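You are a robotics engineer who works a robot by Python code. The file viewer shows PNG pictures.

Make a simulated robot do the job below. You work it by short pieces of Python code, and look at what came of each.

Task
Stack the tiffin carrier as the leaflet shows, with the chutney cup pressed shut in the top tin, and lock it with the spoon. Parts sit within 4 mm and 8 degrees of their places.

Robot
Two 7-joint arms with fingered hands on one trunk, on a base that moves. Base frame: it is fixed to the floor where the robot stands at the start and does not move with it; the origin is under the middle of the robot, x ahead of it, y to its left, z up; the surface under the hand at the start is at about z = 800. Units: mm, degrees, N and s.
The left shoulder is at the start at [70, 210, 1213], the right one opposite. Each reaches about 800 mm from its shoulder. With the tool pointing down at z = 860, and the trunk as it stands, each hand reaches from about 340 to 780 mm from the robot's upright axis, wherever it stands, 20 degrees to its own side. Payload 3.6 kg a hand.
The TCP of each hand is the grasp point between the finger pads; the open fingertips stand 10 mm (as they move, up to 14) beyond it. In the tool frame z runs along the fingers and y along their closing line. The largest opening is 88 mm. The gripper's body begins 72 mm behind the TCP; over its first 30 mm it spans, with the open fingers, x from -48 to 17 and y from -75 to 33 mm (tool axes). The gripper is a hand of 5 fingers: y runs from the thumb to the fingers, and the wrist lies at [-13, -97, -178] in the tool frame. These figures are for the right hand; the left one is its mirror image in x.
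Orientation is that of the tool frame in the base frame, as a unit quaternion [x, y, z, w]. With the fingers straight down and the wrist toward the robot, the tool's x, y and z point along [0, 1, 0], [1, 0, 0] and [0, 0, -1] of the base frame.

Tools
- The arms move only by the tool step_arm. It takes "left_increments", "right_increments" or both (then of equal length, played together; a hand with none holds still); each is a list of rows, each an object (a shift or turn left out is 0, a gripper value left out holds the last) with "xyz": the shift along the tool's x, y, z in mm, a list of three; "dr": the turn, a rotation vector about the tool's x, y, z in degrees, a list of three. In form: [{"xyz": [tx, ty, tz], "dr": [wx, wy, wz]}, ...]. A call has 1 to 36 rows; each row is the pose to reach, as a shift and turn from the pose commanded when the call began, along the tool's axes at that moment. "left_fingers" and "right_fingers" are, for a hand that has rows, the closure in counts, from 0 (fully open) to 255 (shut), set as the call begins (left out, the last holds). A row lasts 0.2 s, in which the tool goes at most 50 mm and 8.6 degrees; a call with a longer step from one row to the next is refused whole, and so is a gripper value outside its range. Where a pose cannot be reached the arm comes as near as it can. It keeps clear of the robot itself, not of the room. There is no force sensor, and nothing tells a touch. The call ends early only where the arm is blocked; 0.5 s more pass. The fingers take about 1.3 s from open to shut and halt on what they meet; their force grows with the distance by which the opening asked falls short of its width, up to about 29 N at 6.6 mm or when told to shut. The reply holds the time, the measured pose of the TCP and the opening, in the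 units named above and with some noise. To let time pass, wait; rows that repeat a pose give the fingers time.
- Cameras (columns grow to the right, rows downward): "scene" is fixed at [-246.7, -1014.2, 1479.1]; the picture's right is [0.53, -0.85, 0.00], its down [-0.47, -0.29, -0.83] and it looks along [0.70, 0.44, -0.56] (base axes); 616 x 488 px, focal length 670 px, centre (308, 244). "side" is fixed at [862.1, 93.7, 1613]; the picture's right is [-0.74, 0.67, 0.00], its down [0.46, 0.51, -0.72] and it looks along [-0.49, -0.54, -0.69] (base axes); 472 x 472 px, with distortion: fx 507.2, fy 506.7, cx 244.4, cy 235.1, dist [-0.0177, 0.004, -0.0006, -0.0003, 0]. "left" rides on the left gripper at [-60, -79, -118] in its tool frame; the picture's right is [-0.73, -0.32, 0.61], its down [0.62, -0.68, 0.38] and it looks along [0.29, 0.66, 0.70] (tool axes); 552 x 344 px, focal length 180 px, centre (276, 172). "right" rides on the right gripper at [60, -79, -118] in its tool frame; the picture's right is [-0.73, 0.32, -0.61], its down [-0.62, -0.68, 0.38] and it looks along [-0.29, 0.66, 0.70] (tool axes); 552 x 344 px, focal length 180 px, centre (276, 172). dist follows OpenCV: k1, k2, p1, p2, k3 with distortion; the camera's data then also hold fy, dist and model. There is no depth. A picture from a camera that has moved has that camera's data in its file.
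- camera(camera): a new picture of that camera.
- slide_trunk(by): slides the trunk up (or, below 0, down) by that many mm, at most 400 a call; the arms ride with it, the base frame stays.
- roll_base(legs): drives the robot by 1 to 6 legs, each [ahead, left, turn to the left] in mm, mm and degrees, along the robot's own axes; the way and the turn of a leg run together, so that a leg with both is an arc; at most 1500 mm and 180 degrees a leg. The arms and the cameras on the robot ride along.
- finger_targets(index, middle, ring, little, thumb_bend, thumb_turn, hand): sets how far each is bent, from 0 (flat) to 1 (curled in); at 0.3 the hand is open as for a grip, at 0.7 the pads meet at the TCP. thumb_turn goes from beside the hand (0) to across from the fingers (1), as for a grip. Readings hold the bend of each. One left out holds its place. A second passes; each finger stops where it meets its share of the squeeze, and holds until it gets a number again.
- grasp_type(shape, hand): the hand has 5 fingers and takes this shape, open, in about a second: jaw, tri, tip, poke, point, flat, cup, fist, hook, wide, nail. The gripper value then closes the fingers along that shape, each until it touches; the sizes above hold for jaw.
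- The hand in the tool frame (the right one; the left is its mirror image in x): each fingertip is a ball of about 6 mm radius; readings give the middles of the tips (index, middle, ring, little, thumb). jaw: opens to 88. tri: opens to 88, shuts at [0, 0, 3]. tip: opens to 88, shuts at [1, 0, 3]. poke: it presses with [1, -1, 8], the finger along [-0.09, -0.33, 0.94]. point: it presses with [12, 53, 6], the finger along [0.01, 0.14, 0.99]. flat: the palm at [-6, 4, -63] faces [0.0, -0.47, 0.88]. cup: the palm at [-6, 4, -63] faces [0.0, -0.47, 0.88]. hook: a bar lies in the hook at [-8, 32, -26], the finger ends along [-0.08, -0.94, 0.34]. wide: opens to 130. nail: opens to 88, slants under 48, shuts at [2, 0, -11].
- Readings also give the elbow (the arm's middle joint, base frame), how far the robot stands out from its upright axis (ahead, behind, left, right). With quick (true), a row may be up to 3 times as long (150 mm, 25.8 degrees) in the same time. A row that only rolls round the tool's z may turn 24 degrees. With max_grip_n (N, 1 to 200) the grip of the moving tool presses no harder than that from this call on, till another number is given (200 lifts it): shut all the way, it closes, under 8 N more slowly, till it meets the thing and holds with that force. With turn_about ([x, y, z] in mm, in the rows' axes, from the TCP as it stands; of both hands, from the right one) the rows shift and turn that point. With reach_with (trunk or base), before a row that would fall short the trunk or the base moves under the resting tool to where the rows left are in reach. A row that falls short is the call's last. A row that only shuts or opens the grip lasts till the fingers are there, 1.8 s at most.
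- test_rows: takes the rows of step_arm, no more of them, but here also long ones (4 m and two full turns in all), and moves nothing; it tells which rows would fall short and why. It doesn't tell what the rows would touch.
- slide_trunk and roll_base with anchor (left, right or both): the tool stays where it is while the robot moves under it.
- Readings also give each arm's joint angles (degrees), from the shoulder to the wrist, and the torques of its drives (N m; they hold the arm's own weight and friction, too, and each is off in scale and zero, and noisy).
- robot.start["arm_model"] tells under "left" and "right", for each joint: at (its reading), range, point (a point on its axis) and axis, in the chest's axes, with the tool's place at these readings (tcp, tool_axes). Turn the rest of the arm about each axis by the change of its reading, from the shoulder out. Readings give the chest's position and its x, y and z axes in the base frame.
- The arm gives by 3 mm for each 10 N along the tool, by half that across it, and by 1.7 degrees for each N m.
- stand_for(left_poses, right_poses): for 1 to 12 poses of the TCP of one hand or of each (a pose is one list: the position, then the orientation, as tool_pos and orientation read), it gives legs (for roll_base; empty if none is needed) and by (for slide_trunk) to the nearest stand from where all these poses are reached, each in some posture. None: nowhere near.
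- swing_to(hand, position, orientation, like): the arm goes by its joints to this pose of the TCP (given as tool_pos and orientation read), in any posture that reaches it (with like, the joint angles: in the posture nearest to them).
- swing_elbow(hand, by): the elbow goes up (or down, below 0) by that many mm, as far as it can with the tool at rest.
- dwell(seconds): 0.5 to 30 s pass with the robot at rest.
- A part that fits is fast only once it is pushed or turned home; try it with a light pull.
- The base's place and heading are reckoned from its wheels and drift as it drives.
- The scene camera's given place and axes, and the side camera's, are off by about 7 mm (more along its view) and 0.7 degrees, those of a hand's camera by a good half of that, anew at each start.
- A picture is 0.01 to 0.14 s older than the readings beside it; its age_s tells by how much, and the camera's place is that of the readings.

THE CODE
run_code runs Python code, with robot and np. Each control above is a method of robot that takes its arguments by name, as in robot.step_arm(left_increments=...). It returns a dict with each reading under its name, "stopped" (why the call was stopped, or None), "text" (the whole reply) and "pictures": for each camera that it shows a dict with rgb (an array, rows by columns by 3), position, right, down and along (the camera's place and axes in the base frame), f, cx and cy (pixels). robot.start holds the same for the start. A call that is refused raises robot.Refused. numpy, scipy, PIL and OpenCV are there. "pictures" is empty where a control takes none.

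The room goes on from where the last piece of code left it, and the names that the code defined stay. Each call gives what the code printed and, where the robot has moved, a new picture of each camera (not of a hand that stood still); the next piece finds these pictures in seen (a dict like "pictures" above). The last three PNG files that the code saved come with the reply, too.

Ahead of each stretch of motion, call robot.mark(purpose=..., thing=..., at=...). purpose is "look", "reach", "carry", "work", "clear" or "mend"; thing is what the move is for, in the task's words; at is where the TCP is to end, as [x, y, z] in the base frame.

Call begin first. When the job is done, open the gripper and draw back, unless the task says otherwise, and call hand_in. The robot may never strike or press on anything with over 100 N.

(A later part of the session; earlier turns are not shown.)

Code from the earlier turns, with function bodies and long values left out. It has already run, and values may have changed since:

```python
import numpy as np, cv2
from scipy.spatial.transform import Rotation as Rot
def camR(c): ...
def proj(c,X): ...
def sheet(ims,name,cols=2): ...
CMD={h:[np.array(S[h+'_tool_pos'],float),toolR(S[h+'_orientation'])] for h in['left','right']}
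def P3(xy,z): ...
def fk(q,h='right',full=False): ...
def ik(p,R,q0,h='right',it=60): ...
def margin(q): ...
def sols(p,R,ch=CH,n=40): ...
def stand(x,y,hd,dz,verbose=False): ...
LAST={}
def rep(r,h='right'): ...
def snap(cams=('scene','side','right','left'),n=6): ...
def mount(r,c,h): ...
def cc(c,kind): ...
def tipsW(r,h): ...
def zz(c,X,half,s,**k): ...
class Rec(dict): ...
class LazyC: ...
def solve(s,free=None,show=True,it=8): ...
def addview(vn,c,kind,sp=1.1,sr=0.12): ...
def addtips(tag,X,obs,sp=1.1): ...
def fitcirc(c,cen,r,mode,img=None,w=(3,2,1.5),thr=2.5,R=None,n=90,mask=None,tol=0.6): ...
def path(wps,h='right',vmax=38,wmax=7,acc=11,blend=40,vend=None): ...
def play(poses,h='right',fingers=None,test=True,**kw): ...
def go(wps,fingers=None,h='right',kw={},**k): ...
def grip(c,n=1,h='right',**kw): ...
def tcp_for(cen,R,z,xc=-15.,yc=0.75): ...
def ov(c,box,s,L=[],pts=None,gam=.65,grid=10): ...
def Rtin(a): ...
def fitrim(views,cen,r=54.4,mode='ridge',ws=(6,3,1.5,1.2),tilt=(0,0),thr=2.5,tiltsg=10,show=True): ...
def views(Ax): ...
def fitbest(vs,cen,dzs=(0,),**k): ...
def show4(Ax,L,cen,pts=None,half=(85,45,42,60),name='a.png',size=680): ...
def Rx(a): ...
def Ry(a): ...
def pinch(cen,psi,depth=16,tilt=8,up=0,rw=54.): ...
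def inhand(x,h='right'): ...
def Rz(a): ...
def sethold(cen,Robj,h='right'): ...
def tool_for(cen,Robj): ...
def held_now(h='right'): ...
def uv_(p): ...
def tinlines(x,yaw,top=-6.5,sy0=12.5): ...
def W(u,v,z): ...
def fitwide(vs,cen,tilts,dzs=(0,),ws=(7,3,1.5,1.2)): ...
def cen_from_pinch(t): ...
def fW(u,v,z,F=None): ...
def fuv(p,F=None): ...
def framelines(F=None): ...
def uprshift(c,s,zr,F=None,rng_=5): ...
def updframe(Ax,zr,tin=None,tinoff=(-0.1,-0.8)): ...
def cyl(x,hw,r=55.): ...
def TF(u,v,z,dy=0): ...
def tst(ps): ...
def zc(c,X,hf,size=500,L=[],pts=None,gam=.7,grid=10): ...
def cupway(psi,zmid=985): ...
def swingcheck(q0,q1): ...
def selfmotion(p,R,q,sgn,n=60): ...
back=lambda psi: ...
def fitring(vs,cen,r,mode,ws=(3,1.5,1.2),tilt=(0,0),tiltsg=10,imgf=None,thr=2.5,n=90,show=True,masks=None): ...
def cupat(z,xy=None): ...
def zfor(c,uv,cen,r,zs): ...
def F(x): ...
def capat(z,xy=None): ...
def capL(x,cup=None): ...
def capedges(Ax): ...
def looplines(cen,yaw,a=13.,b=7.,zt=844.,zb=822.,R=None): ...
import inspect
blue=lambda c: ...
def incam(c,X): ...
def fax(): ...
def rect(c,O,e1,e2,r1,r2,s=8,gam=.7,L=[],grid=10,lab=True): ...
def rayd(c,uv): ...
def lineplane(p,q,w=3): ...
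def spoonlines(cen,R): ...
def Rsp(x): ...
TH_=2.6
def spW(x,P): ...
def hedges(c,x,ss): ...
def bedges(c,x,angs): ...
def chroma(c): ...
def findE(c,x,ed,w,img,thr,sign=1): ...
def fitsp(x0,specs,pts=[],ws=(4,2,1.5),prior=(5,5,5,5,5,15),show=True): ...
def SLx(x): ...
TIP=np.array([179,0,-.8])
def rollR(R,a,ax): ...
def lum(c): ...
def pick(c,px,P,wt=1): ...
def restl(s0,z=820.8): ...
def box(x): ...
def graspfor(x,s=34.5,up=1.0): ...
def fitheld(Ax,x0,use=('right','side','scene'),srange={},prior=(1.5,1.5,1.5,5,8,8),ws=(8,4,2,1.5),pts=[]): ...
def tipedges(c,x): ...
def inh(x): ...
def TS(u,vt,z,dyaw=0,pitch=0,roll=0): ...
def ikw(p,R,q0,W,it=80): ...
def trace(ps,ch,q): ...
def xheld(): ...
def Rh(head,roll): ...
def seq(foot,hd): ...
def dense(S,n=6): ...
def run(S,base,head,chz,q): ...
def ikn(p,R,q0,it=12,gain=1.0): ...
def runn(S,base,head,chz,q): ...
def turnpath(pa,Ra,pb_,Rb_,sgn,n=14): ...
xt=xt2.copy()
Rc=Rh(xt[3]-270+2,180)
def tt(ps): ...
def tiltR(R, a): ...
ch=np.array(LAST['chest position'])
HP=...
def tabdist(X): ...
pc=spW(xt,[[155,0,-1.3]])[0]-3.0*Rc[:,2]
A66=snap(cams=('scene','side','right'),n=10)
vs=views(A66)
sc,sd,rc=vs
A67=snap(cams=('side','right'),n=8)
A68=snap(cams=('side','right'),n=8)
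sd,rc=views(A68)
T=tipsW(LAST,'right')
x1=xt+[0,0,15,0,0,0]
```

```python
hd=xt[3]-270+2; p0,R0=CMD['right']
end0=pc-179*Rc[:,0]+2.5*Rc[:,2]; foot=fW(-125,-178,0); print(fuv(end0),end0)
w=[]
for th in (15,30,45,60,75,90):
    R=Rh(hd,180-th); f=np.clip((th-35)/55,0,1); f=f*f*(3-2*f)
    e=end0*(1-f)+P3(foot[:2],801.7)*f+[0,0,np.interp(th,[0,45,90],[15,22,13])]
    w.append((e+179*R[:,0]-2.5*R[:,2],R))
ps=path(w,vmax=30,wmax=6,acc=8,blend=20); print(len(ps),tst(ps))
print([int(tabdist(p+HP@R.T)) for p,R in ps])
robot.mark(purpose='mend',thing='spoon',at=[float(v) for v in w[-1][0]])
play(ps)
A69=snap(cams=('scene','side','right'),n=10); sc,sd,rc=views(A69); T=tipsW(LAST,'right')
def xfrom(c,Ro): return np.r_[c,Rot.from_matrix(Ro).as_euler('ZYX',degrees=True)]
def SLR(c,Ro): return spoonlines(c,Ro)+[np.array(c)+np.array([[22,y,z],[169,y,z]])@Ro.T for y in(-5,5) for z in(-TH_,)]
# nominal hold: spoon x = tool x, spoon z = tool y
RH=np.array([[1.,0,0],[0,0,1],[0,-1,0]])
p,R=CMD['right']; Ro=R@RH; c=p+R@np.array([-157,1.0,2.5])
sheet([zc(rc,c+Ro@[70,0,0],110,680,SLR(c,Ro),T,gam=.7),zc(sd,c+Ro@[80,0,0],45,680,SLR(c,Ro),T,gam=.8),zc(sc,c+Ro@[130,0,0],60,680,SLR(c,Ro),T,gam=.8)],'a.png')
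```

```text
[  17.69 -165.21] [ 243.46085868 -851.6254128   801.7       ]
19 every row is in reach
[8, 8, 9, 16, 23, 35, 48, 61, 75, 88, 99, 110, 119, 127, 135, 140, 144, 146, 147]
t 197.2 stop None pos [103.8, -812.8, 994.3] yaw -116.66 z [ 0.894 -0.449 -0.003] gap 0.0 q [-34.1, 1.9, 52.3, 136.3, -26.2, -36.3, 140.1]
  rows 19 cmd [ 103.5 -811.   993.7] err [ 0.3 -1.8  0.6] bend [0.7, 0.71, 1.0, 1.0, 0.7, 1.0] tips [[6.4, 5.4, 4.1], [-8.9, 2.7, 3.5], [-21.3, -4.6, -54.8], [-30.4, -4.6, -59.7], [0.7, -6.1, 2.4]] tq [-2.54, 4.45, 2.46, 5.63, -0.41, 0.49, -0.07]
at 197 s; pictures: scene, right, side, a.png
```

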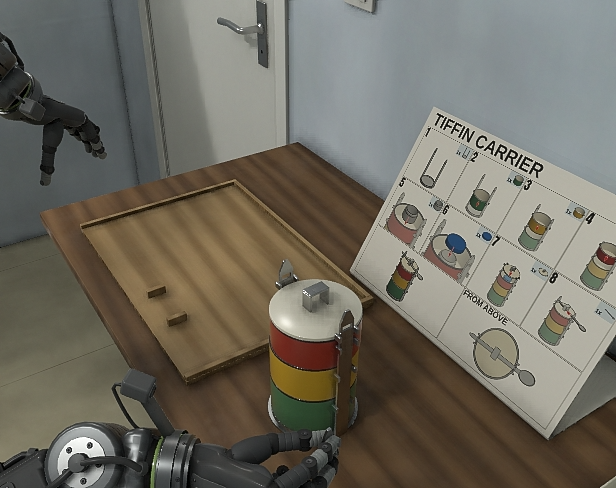

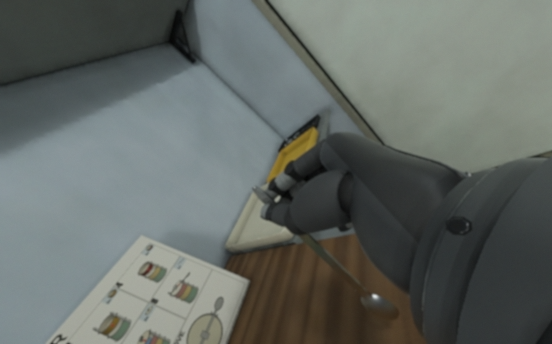

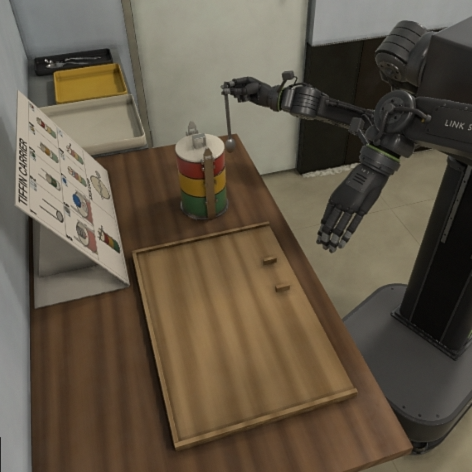

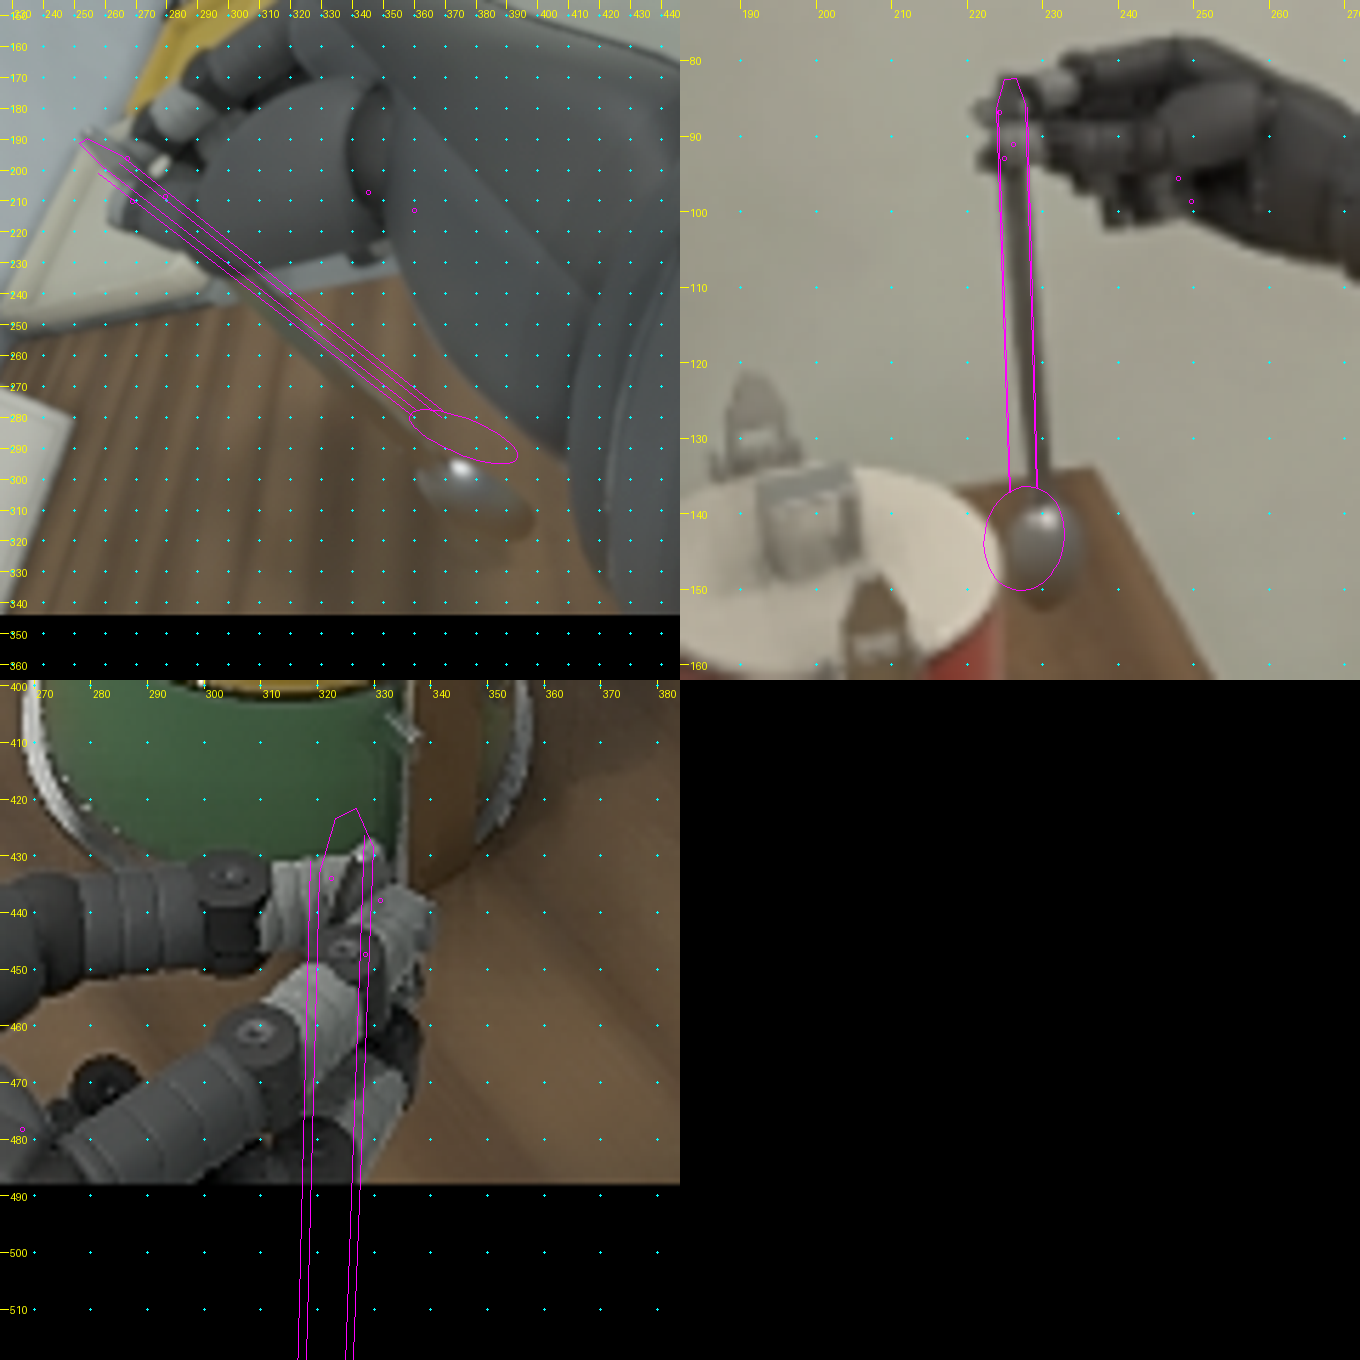

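```python
OFF=np.array([2.0,-0.8,0.])   # world = odometry + OFF, first guess
def toF(c,p,Ro,off=np.zeros(3)):
    d=dict(c); d['position']=Ro.T@(np.array(c['position'])-off-p)
    for k in('right','down','along'): d[k]=Ro.T@np.array(c[k])
    return d
def viewsF(Ax):
    p,R=CMD['right']; Ro=R@RH; o={}
    for k in Ax:
        c=cc(Ax[k],k)
        o[k]=toF(c,p,Ro,OFF if k in('scene','side') else np.zeros(3))
    return o
VF=viewsF(A69); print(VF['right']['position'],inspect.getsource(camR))
rcF,sdF,scF=VF['right'],VF['side'],VF['scene']
sheet([ov(rcF,(290,220,410,340),680/120,gam=.6),ov(rcF,(240,170,300,230),680/60,gam=.7),ov(sdF,(212,125,247,160),680/35,gam=.8),ov(scF,(305,415,350,460),680/45,gam=.7)],'a.png')
```

```text
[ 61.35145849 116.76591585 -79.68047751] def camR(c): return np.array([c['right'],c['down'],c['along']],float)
at 197 s; pictures: a.png
```

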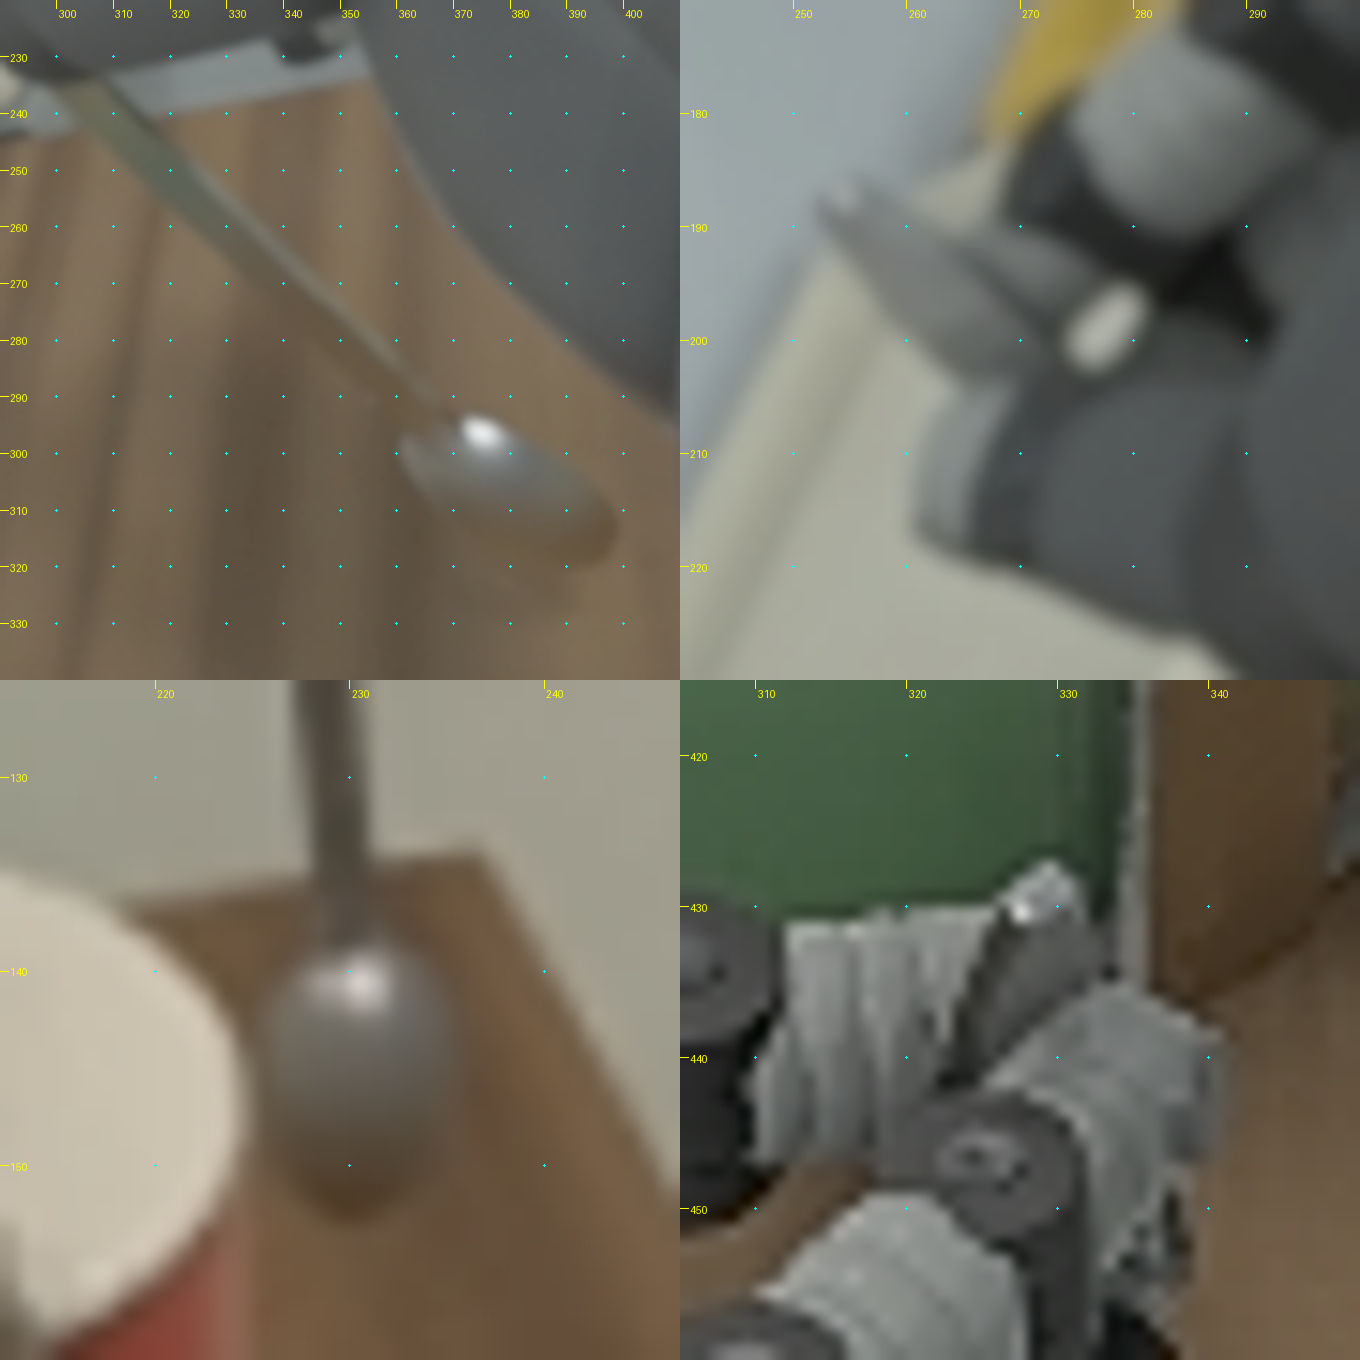

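```python
x1=np.array([-157,-2.5,-17,0,-6.5,10.])
specs=[(rcF,lambda c,x:hedges(c,x,np.arange(30,100,4)),lum(rcF),2,0,1,1),(sdF,lambda c,x:hedges(c,x,np.arange(50,135,4)),lum(sdF),4,-1,.6,1.5),(sdF,lambda c,x:bedges(c,x,[70,90,110,250,270,290]),chroma(sdF),2,1,.5,1)]
pts=[pick(rcF,(253.5,187),TIP),pick(scF,(329,428.3),TIP,.6),pick(sdF,(230.2,152.8),[-22,0,-.8],.7),pick(rcF,(398,316),[-22,0,-.5],.5)]
for r0 in(-15,0,15,30):
    x1[5]=r0; xv,E=fitsp(x1,specs,pts=pts,ws=(5,2,1.5),prior=(5,5,8,5,5,25))
    print('  at pinch',spW(xv,[[-xv[0],0,-1.3]])[0].round(1),'end',spW(xv,[[-22,0,-.8]])[0].round(1))
    if r0==15: xv1=xv
xv=xv1
sheet([ov(rcF,(290,220,410,340),680/120,SLx(xv)+box(xv),gam=.6),ov(rcF,(240,170,300,230),680/60,SLx(xv)+box(xv),gam=.7),ov(sdF,(190,75,275,160),680/85,SLx(xv),gam=.8),ov(scF,(305,415,350,460),680/45,SLx(xv)+box(xv),gam=.7)],'a.png')
```

```text
spoon [-154.26    2.46  -19.64   -1.23   -7.44  -13.99] n 78 rms 0.62
  at pinch [-1.2 -1.1 -0.9] end [-176.     2.7  -23.3]
spoon [-154.26    2.44  -19.64   -1.22   -7.44  -13.96] n 78 rms 0.63
  at pinch [-1.2 -1.1 -0.9] end [-176.     2.7  -23.3]
spoon [-154.26    2.45  -19.65   -1.23   -7.45  -13.87] n 78 rms 0.63
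  at pinch [-1.2 -1.1 -0.9] end [-176.     2.7  -23.3]
spoon [-154.27    2.46  -19.64   -1.23   -7.44  -13.99] n 78 rms 0.65
  at pinch [-1.2 -1.1 -0.9] end [-176.     2.7  -23.3]
at 197 s; pictures: a.png
```

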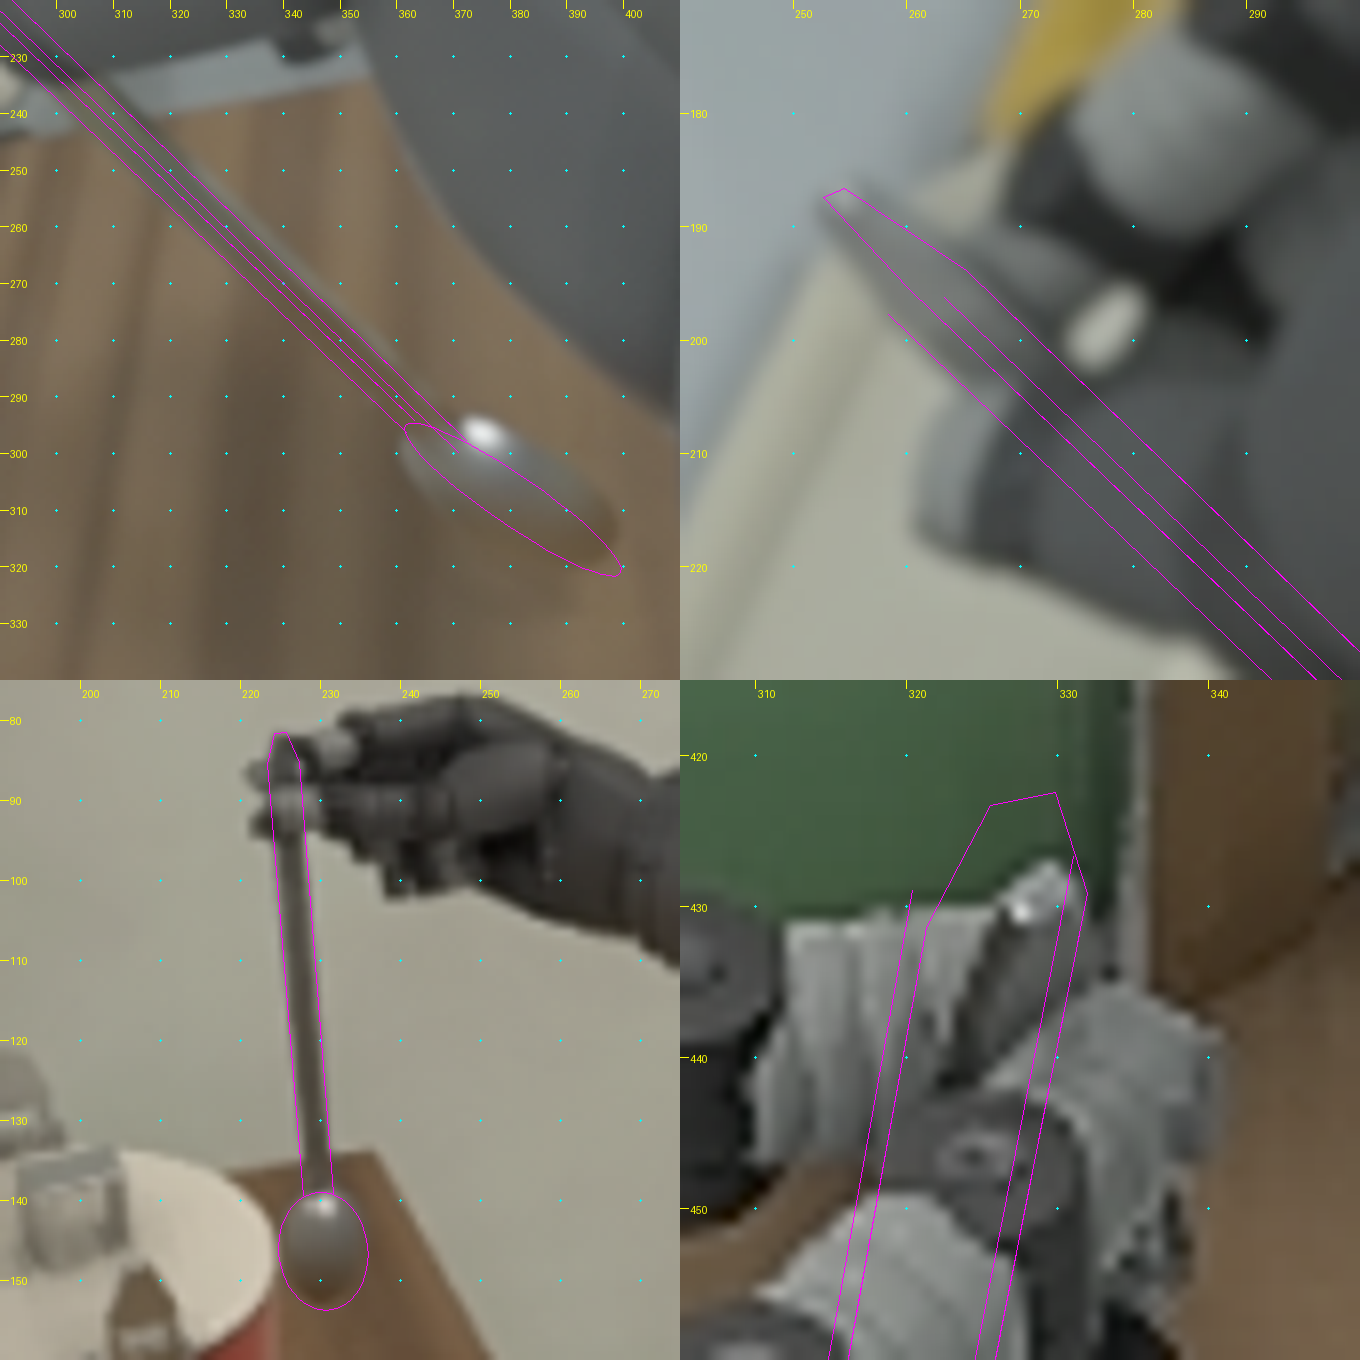

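```python
p,R=CMD['right']; Ro=R@RH
fend=p+Ro@np.array([-176,2.2,-22.5]); print(fend); fend[2]=800.4
ptouch=p+[0,0,-16.5]; pend=fend+[0,0,57]-Ro@np.array([0,-2.6,0]); print(pend)
dirv=(pend-ptouch)/(ptouch[2]-pend[2])
print(tst(path([(ptouch,R),(pend,R)],vmax=14)))
q=np.array(LAST['right_joint angles'])
for s in (0,40,80,120): q,e=ikw(ptouch+dirv*s-ch,R,q,np.ones(7)); print(q.round(0))
robot.mark(purpose='mend',thing='spoon',at=[float(v) for v in pend])
go([(ptouch,R,7)])
go([(ptouch+dirv*35,R,9)],kw=dict(max_grip_n=3))
A70=snap(cams=('scene','side','right'),n=10); VF=viewsF(A70); rcF,sdF,scF=VF['right'],VF['side'],VF['scene']
p2,_=CMD['right']; fe=Ro.T@(fend-p2); L_=np.linalg.norm(fe); print(fe)
x1=np.r_[fe*(1-22/L_)+[0,0,1],-1.5,-np.degrees(np.arctan2(-fe[2],-fe[0])),15]
sheet([ov(rcF,(220,150,410,340),680/190,SLx(x1)+box(x1),gam=.6),ov(rcF,(220,150,300,230),680/80,gam=.7),ov(sdF,(190,75,275,160),680/85,SLx(x1),gam=.8),ov(scF,(295,425,358,488),680/63,gam=.7)],'a.png')
```

```text
[ 111.57859046 -789.89454744  817.7       ]
[ 109.25141573 -788.73512613  857.4       ]
right hand would fall short: row 10, 11, 12 (row 10: the arm would meet the robot's body; short by 4.0 mm and 0.0 degrees; another posture of the arm reaches the last pos
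[-32.  -1.  51. 133. -30. -32. 141.]
[-28.  -7.  51. 128. -37. -23. 143.]
[-23. -13.  54. 122. -44. -13. 144.]
[-14. -20.  60. 115. -51.  -2. 144.]
t 198.4 stop None pos [103.4, -811.2, 977.8] yaw -116.66 z [ 0.894 -0.449 -0.003] gap 0.0 q [-32.7, -0.7, 51.9, 134.1, -28.7, -32.5, 140.4]
  rows 3 cmd [ 103.5 -811.   977.2] err [-0.1 -0.2  0.6] bend [0.7, 0.7, 1.0, 1.0, 0.7, 1.0] tips [[8.4, 4.5, 3.3], [-9.0, 4.3, 3.2], [-21.3, -4.6, -54.8], [-30.4, -4.6, -59.7], [0.0, -5.6, 1.6]] tq [-1.56, 3.57, 2.67, 5.46, -0.29, 0.63, -0.05]
t 199.9 stop None pos [104.8, -804.2, 942.3] yaw -116.66 z [ 0.894 -0.449 -0.003] gap 0.0 q [-32.7, -3.4, 48.7, 129.4, -40.5, -27.5, 150.0]
  rows 5 cmd [ 105.2 -804.5  942.2] err [-0.4  0.3  0.1] bend [0.7, 0.7, 0.99, 1.0, 0.7, 1.0] tips [[7.1, 4.8, 2.6], [-7.6, 4.6, 2.9], [-21.1, -5.6, -51.2], [-30.9, -6.6, -57.2], [0.0, -5.6, 1.6]] tq [-2.09, 2.53, 2.07, 5.04, -0.19, 0.24, -0.14]
[-141.8           0.79766277  -15.92654424]
at 200 s; pictures: scene, right, side, a.png
```

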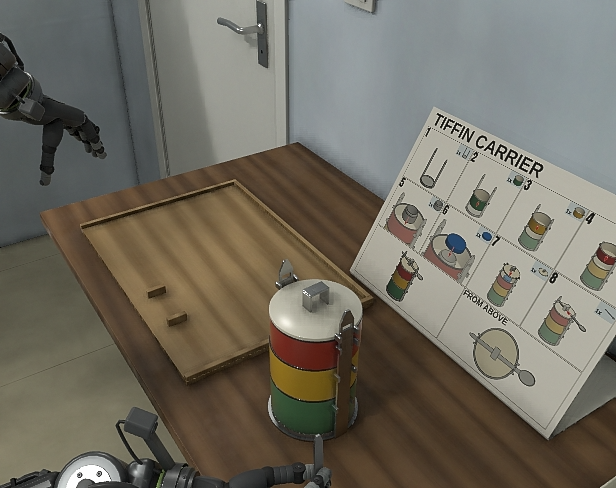

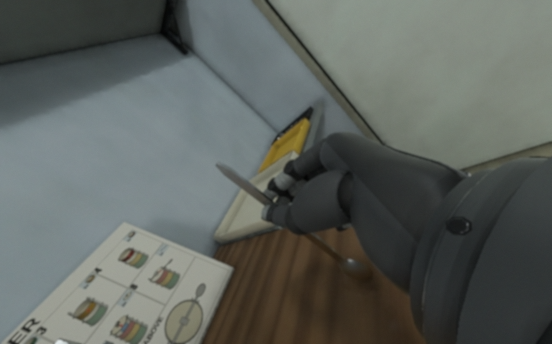

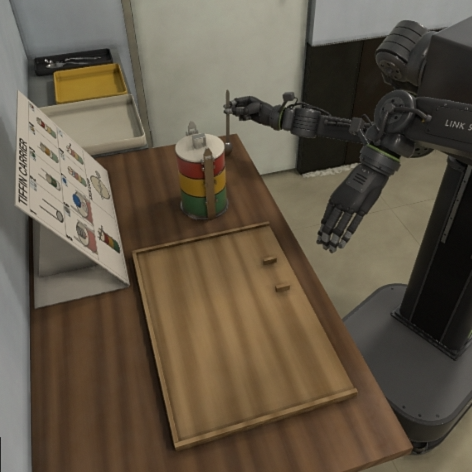

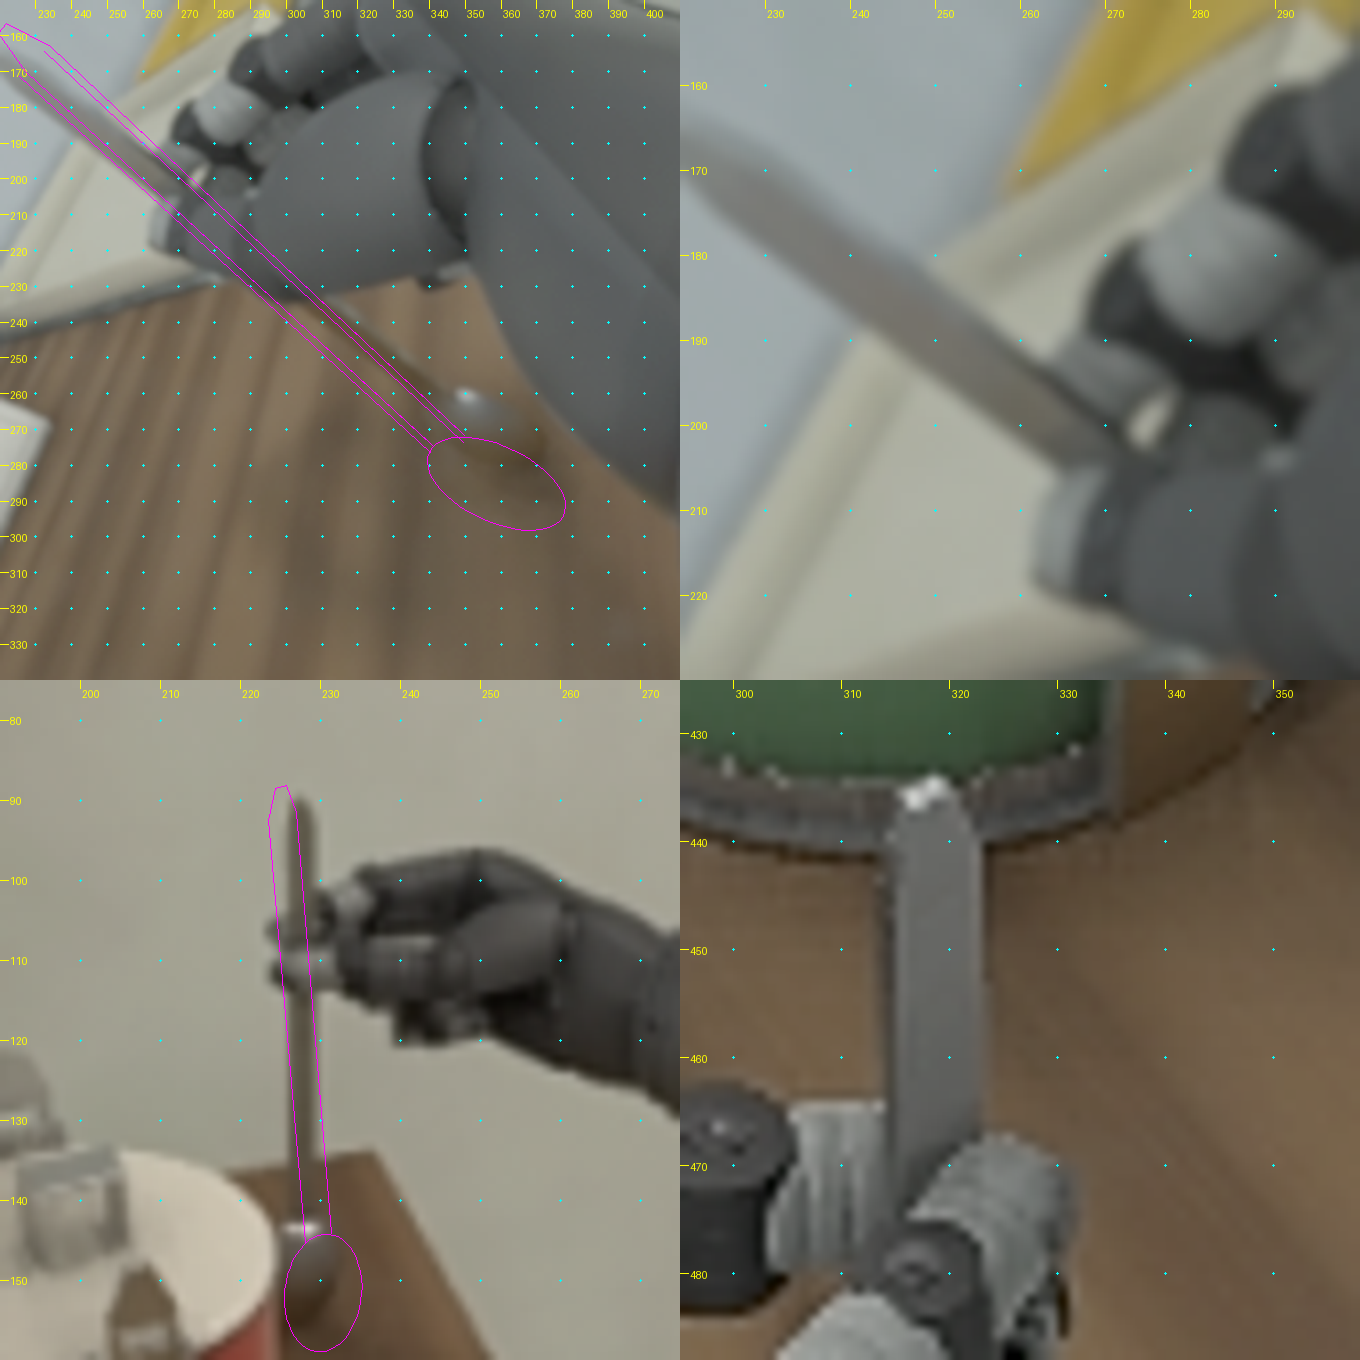

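```python
x1=np.array([-120,0,1,0,0,12.])
specs=[(rcF,lambda c,x:hedges(c,x,np.arange(135,166,3))+tipedges(c,x),lum(rcF),3,0,1,1),(sdF,lambda c,x:hedges(c,x,np.r_[np.arange(55,95,4),np.arange(150,168,4)]),lum(sdF),4,-1,.6,1.5),(scF,lambda c,x:hedges(c,x,np.arange(140,166,3)),chroma(scF),4,1,1,1)]
pts=[pick(rcF,(216.5,162.5),TIP,.5),pick(scF,(317.7,435),TIP,.6)]
xv,E=fitsp(x1,specs,pts=pts,ws=(4,2,1.5),prior=(3,8,8,5,5,15))
print('  at pinch',spW(xv,[[-xv[0],0,-1.3]])[0].round(1),'end',spW(xv,[[-22,0,-.8]])[0].round(1))
sheet([ov(rcF,(200,140,400,340),680/200,SLx(xv)+box(xv),gam=.6),ov(rcF,(205,150,285,230),680/80,SLx(xv)+box(xv),gam=.7),ov(sdF,(190,80,275,165),680/85,SLx(xv),gam=.8),ov(scF,(295,425,358,488),680/63,SLx(xv)+box(xv),gam=.7)],'a.png')
p2,R=CMD['right']; fend=p2+Ro@spW(xv,[[-22,0,-.8]])[0]; print(fend)
pend=fend+[0,0,57]-Ro@np.array([0,-2.,0]); print(pend)
for dh in (0,8,-8,16,-16): print(dh,tst(path([(pend,Rz(dh)@R)],vmax=14)))
print(LAST['right_elbow'],LAST['chest position'])
```

```text
spoon [-121.23   -2.84    1.48    0.87    0.44    0.39] n 71 rms 0.65
  at pinch [-0.  -1.  -0.7] end [-143.2   -3.2    0.9]
[ 107.65152299 -806.6817922   798.96261867]
[ 105.86138858 -805.78992966  855.96261867]
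0 right hand would fall short: row 8 (row 8: the arm would meet the robot's body; short by 3.0 mm and 0.0 degrees; another posture of the arm reaches the last pose; with re
8 every row is in reach
-8 right hand would fall short: row 7, 8 (row 7: the arm would meet the robot's body; short by 5.0 mm and 0.0 degrees; another posture of the arm reaches the last pose; with
16 every row is in reach
-16 right hand would fall short: row 7, 8 (row 7: the arm would meet the robot's body; short by 8.0 mm and 1.0 degrees; another posture of the arm reaches the last pose; with
[-231.0, -444.9, 889.1] [-149.1, -232.3, 1159.6]
at 200 s; pictures: scene, side, a.png
```

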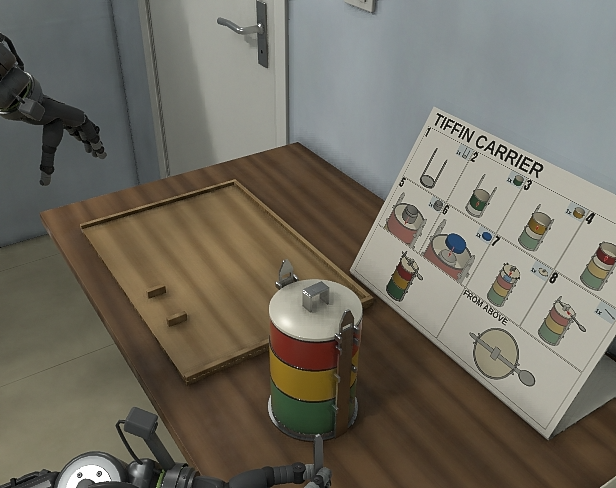

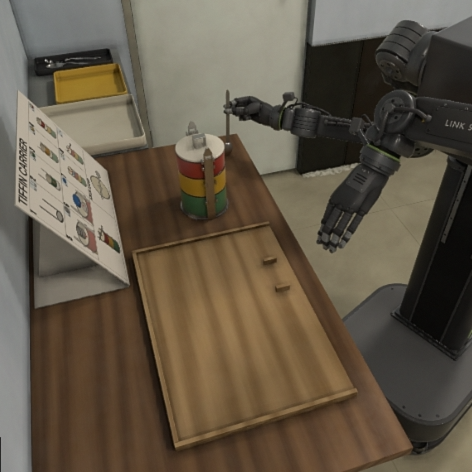

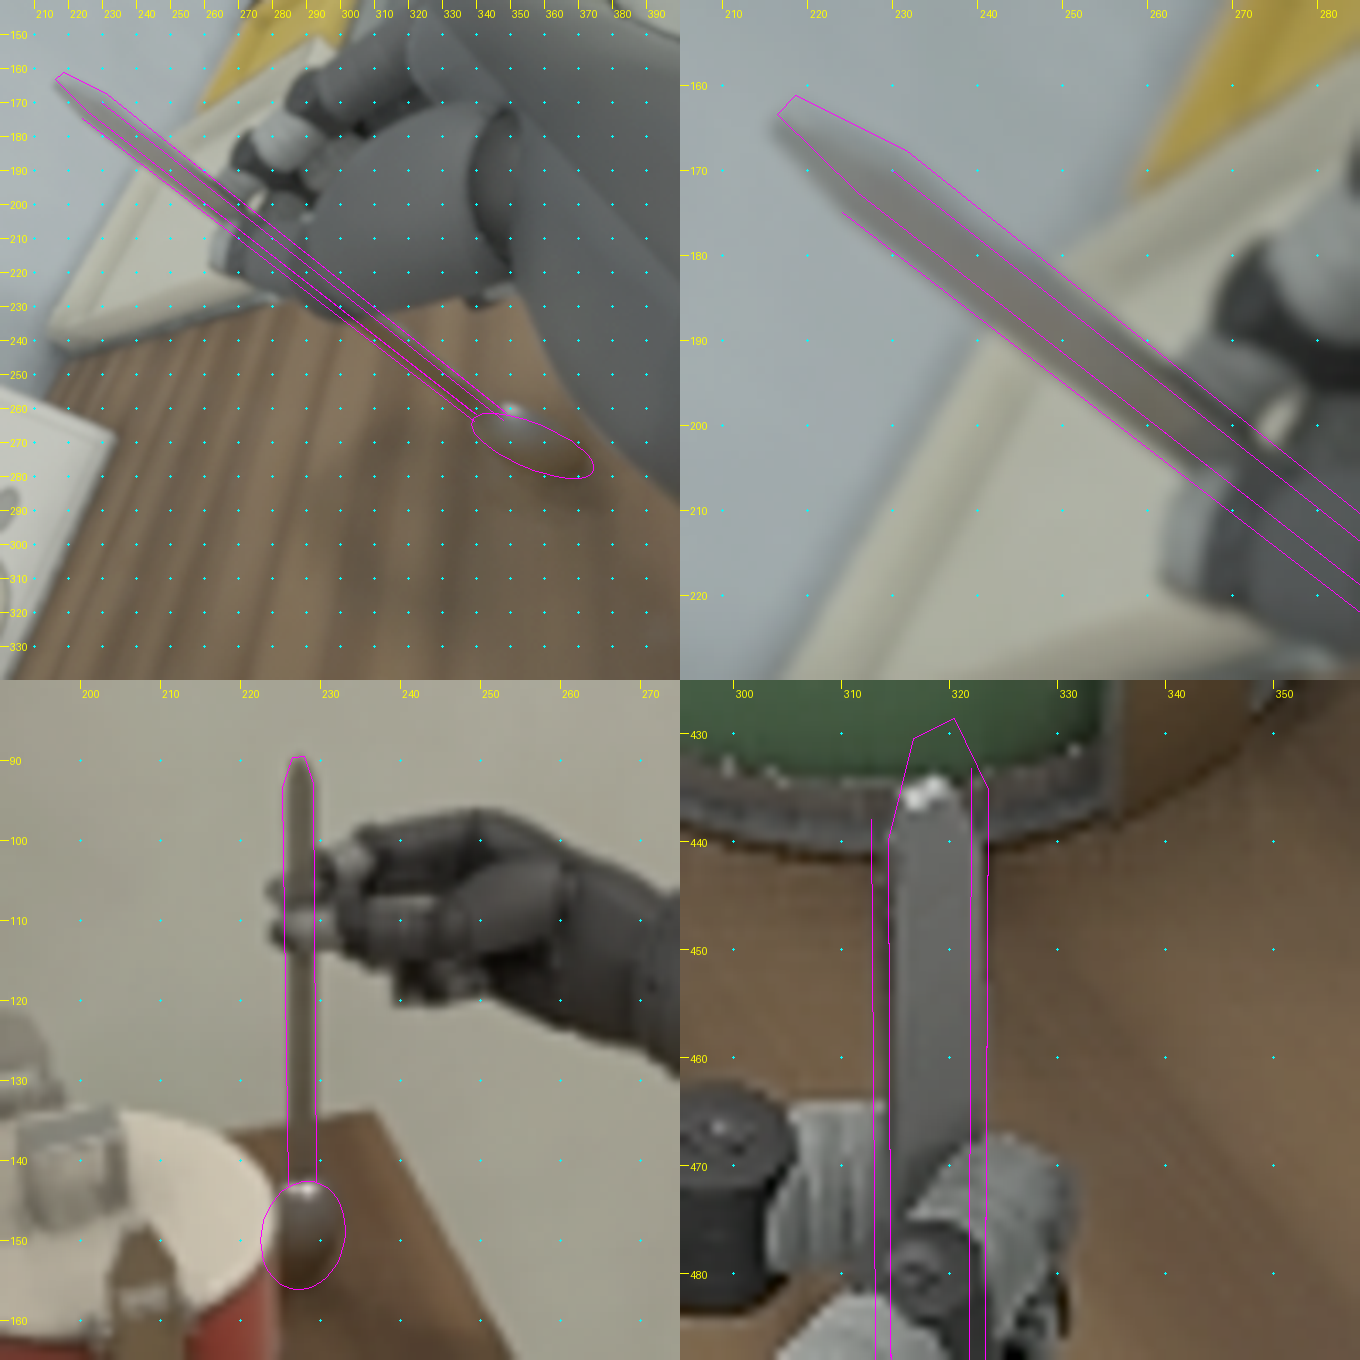

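```python
R2=Rz(10)@R; ax_=P3(fend[:2],856.2)-R2@np.array([0,0,1.6]); print(ax_)
ps=path([(ax_,R2)],vmax=14,wmax=2); print(len(ps),tst(ps))
robot.mark(purpose='mend',thing='spoon',at=[float(v) for v in ax_])
play(ps)
A71=snap(cams=('scene','side','right'),n=10); VF=viewsF(A71); rcF,sdF,scF=VF['right'],VF['side'],VF['scene']
x1=np.array([-33.8,-1.6,1,0,0,5.])
sheet([ov(rcF,(60,40,360,270),680/300,SLx(x1)+box(x1),gam=.6),ov(rcF,(240,170,340,270),680/100,SLx(x1),gam=.6),ov(sdF,(190,80,275,165),680/85,SLx(x1),gam=.8),ov(scF,(295,425,358,488),680/63,SLx(x1),gam=.7)],'a.png')
```

```text
[ 106.11727615 -806.22782454  856.2       ]
8 every row is in reach
t 202.1 stop None pos [106.3, -806.3, 858.5] yaw -106.42 z [ 0.959 -0.283 -0.006] gap 0.0 q [-25.8, -8.8, 56.0, 111.4, -56.9, 1.5, 163.2]
  rows 8 cmd [ 106.1 -806.2  856.2] err [ 0.2 -0.1  2.3] bend [0.7, 0.7, 0.99, 1.0, 0.7, 1.0] tips [[7.2, 4.4, 2.9], [-6.3, 4.9, 3.8], [-21.1, -5.6, -51.2], [-30.8, -5.6, -55.8], [0.6, -8.3, 2.9]] tq [-2.38, 2.35, 1.73, 4.27, -0.02, 0.08, -0.18]
at 202 s; pictures: scene, right, side, a.png
```

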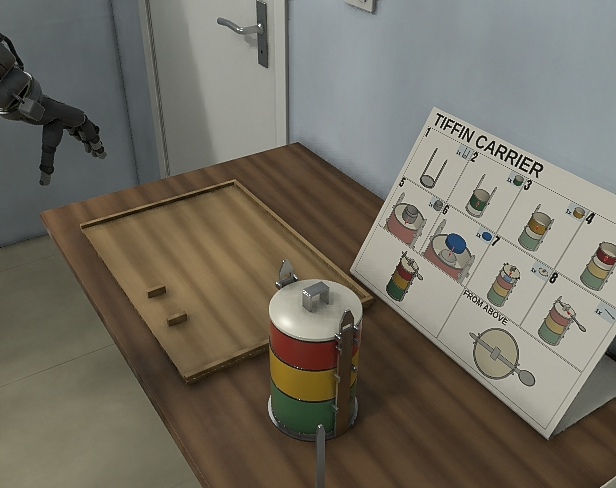

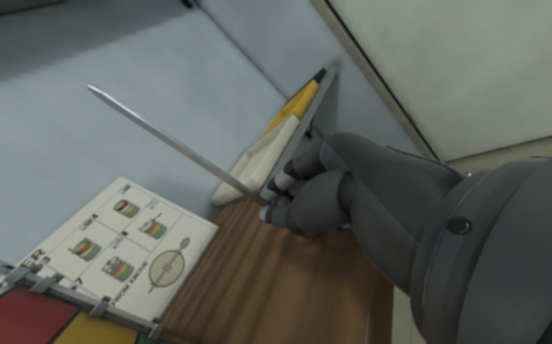

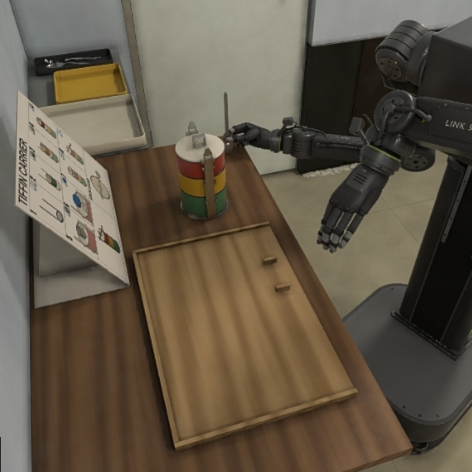

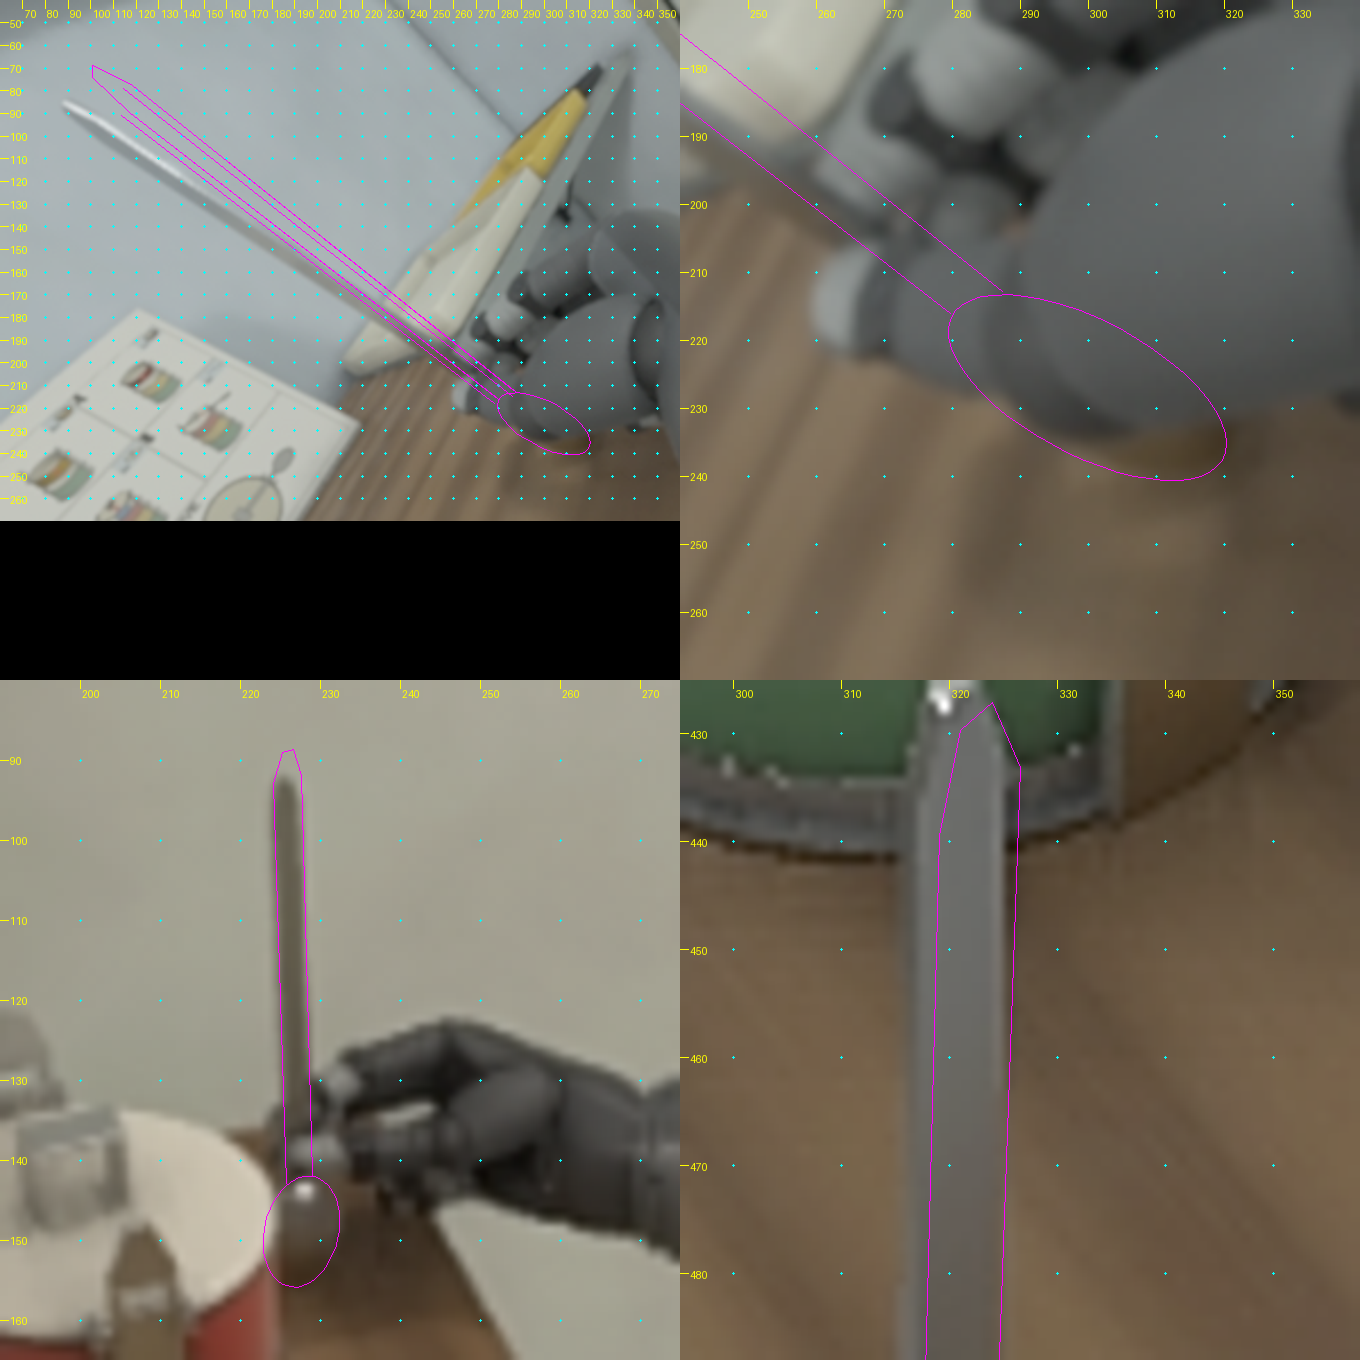

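```python
x1=np.array([-35,-1.6,2,-1,4,-10.])
def fitF(VF,x1,pts,sr=(56,166),ws=(6,3,1.5),prior=(3,3,3,6,6,20),side=(80,168),scene=(120,166)):
    specs=[(VF['right'],lambda c,x:hedges(c,x,np.arange(sr[0],sr[1],3)),lum(VF['right']),3,0,1,1)]
    if side: specs.append((VF['side'],lambda c,x:hedges(c,x,np.arange(*side,4)),lum(VF['side']),4,-1,.5,1.2))
    if scene: specs.append((VF['scene'],lambda c,x:hedges(c,x,np.arange(*scene,3)),chroma(VF['scene']),4,1,.6,.5))
    x,E=fitsp(x1,specs,pts=pts,ws=ws,prior=prior); print('  at pinch',spW(x,[[-x[0],0,-1.3]])[0].round(1),'tip',spW(x,[TIP])[0].round(1)); return x
xv=fitF(VF,x1,[pick(rcF,(88.5,85.5),TIP,.7),pick(sdF,(225.6,91.8),TIP,1)])
sheet([ov(rcF,(75,65,175,165),6.8,SLx(xv)+box(xv),gam=.9),ov(rcF,(240,170,340,270),680/100,SLx(xv)+box(xv),gam=.5),ov(sdF,(210,125,250,165),680/40,SLx(xv),gam=.55),ov(scF,(295,415,358,478),680/63,SLx(xv)+box(xv),gam=.7)],'a.png')
```

```text
spoon [-35.24  -0.59   2.67  -2.26   3.98 -21.56] n 123 rms 0.72
  at pinch [-0.2 -2.5 -1. ] tip [143.1  -7.9 -10.5]
at 202 s; pictures: a.png
```

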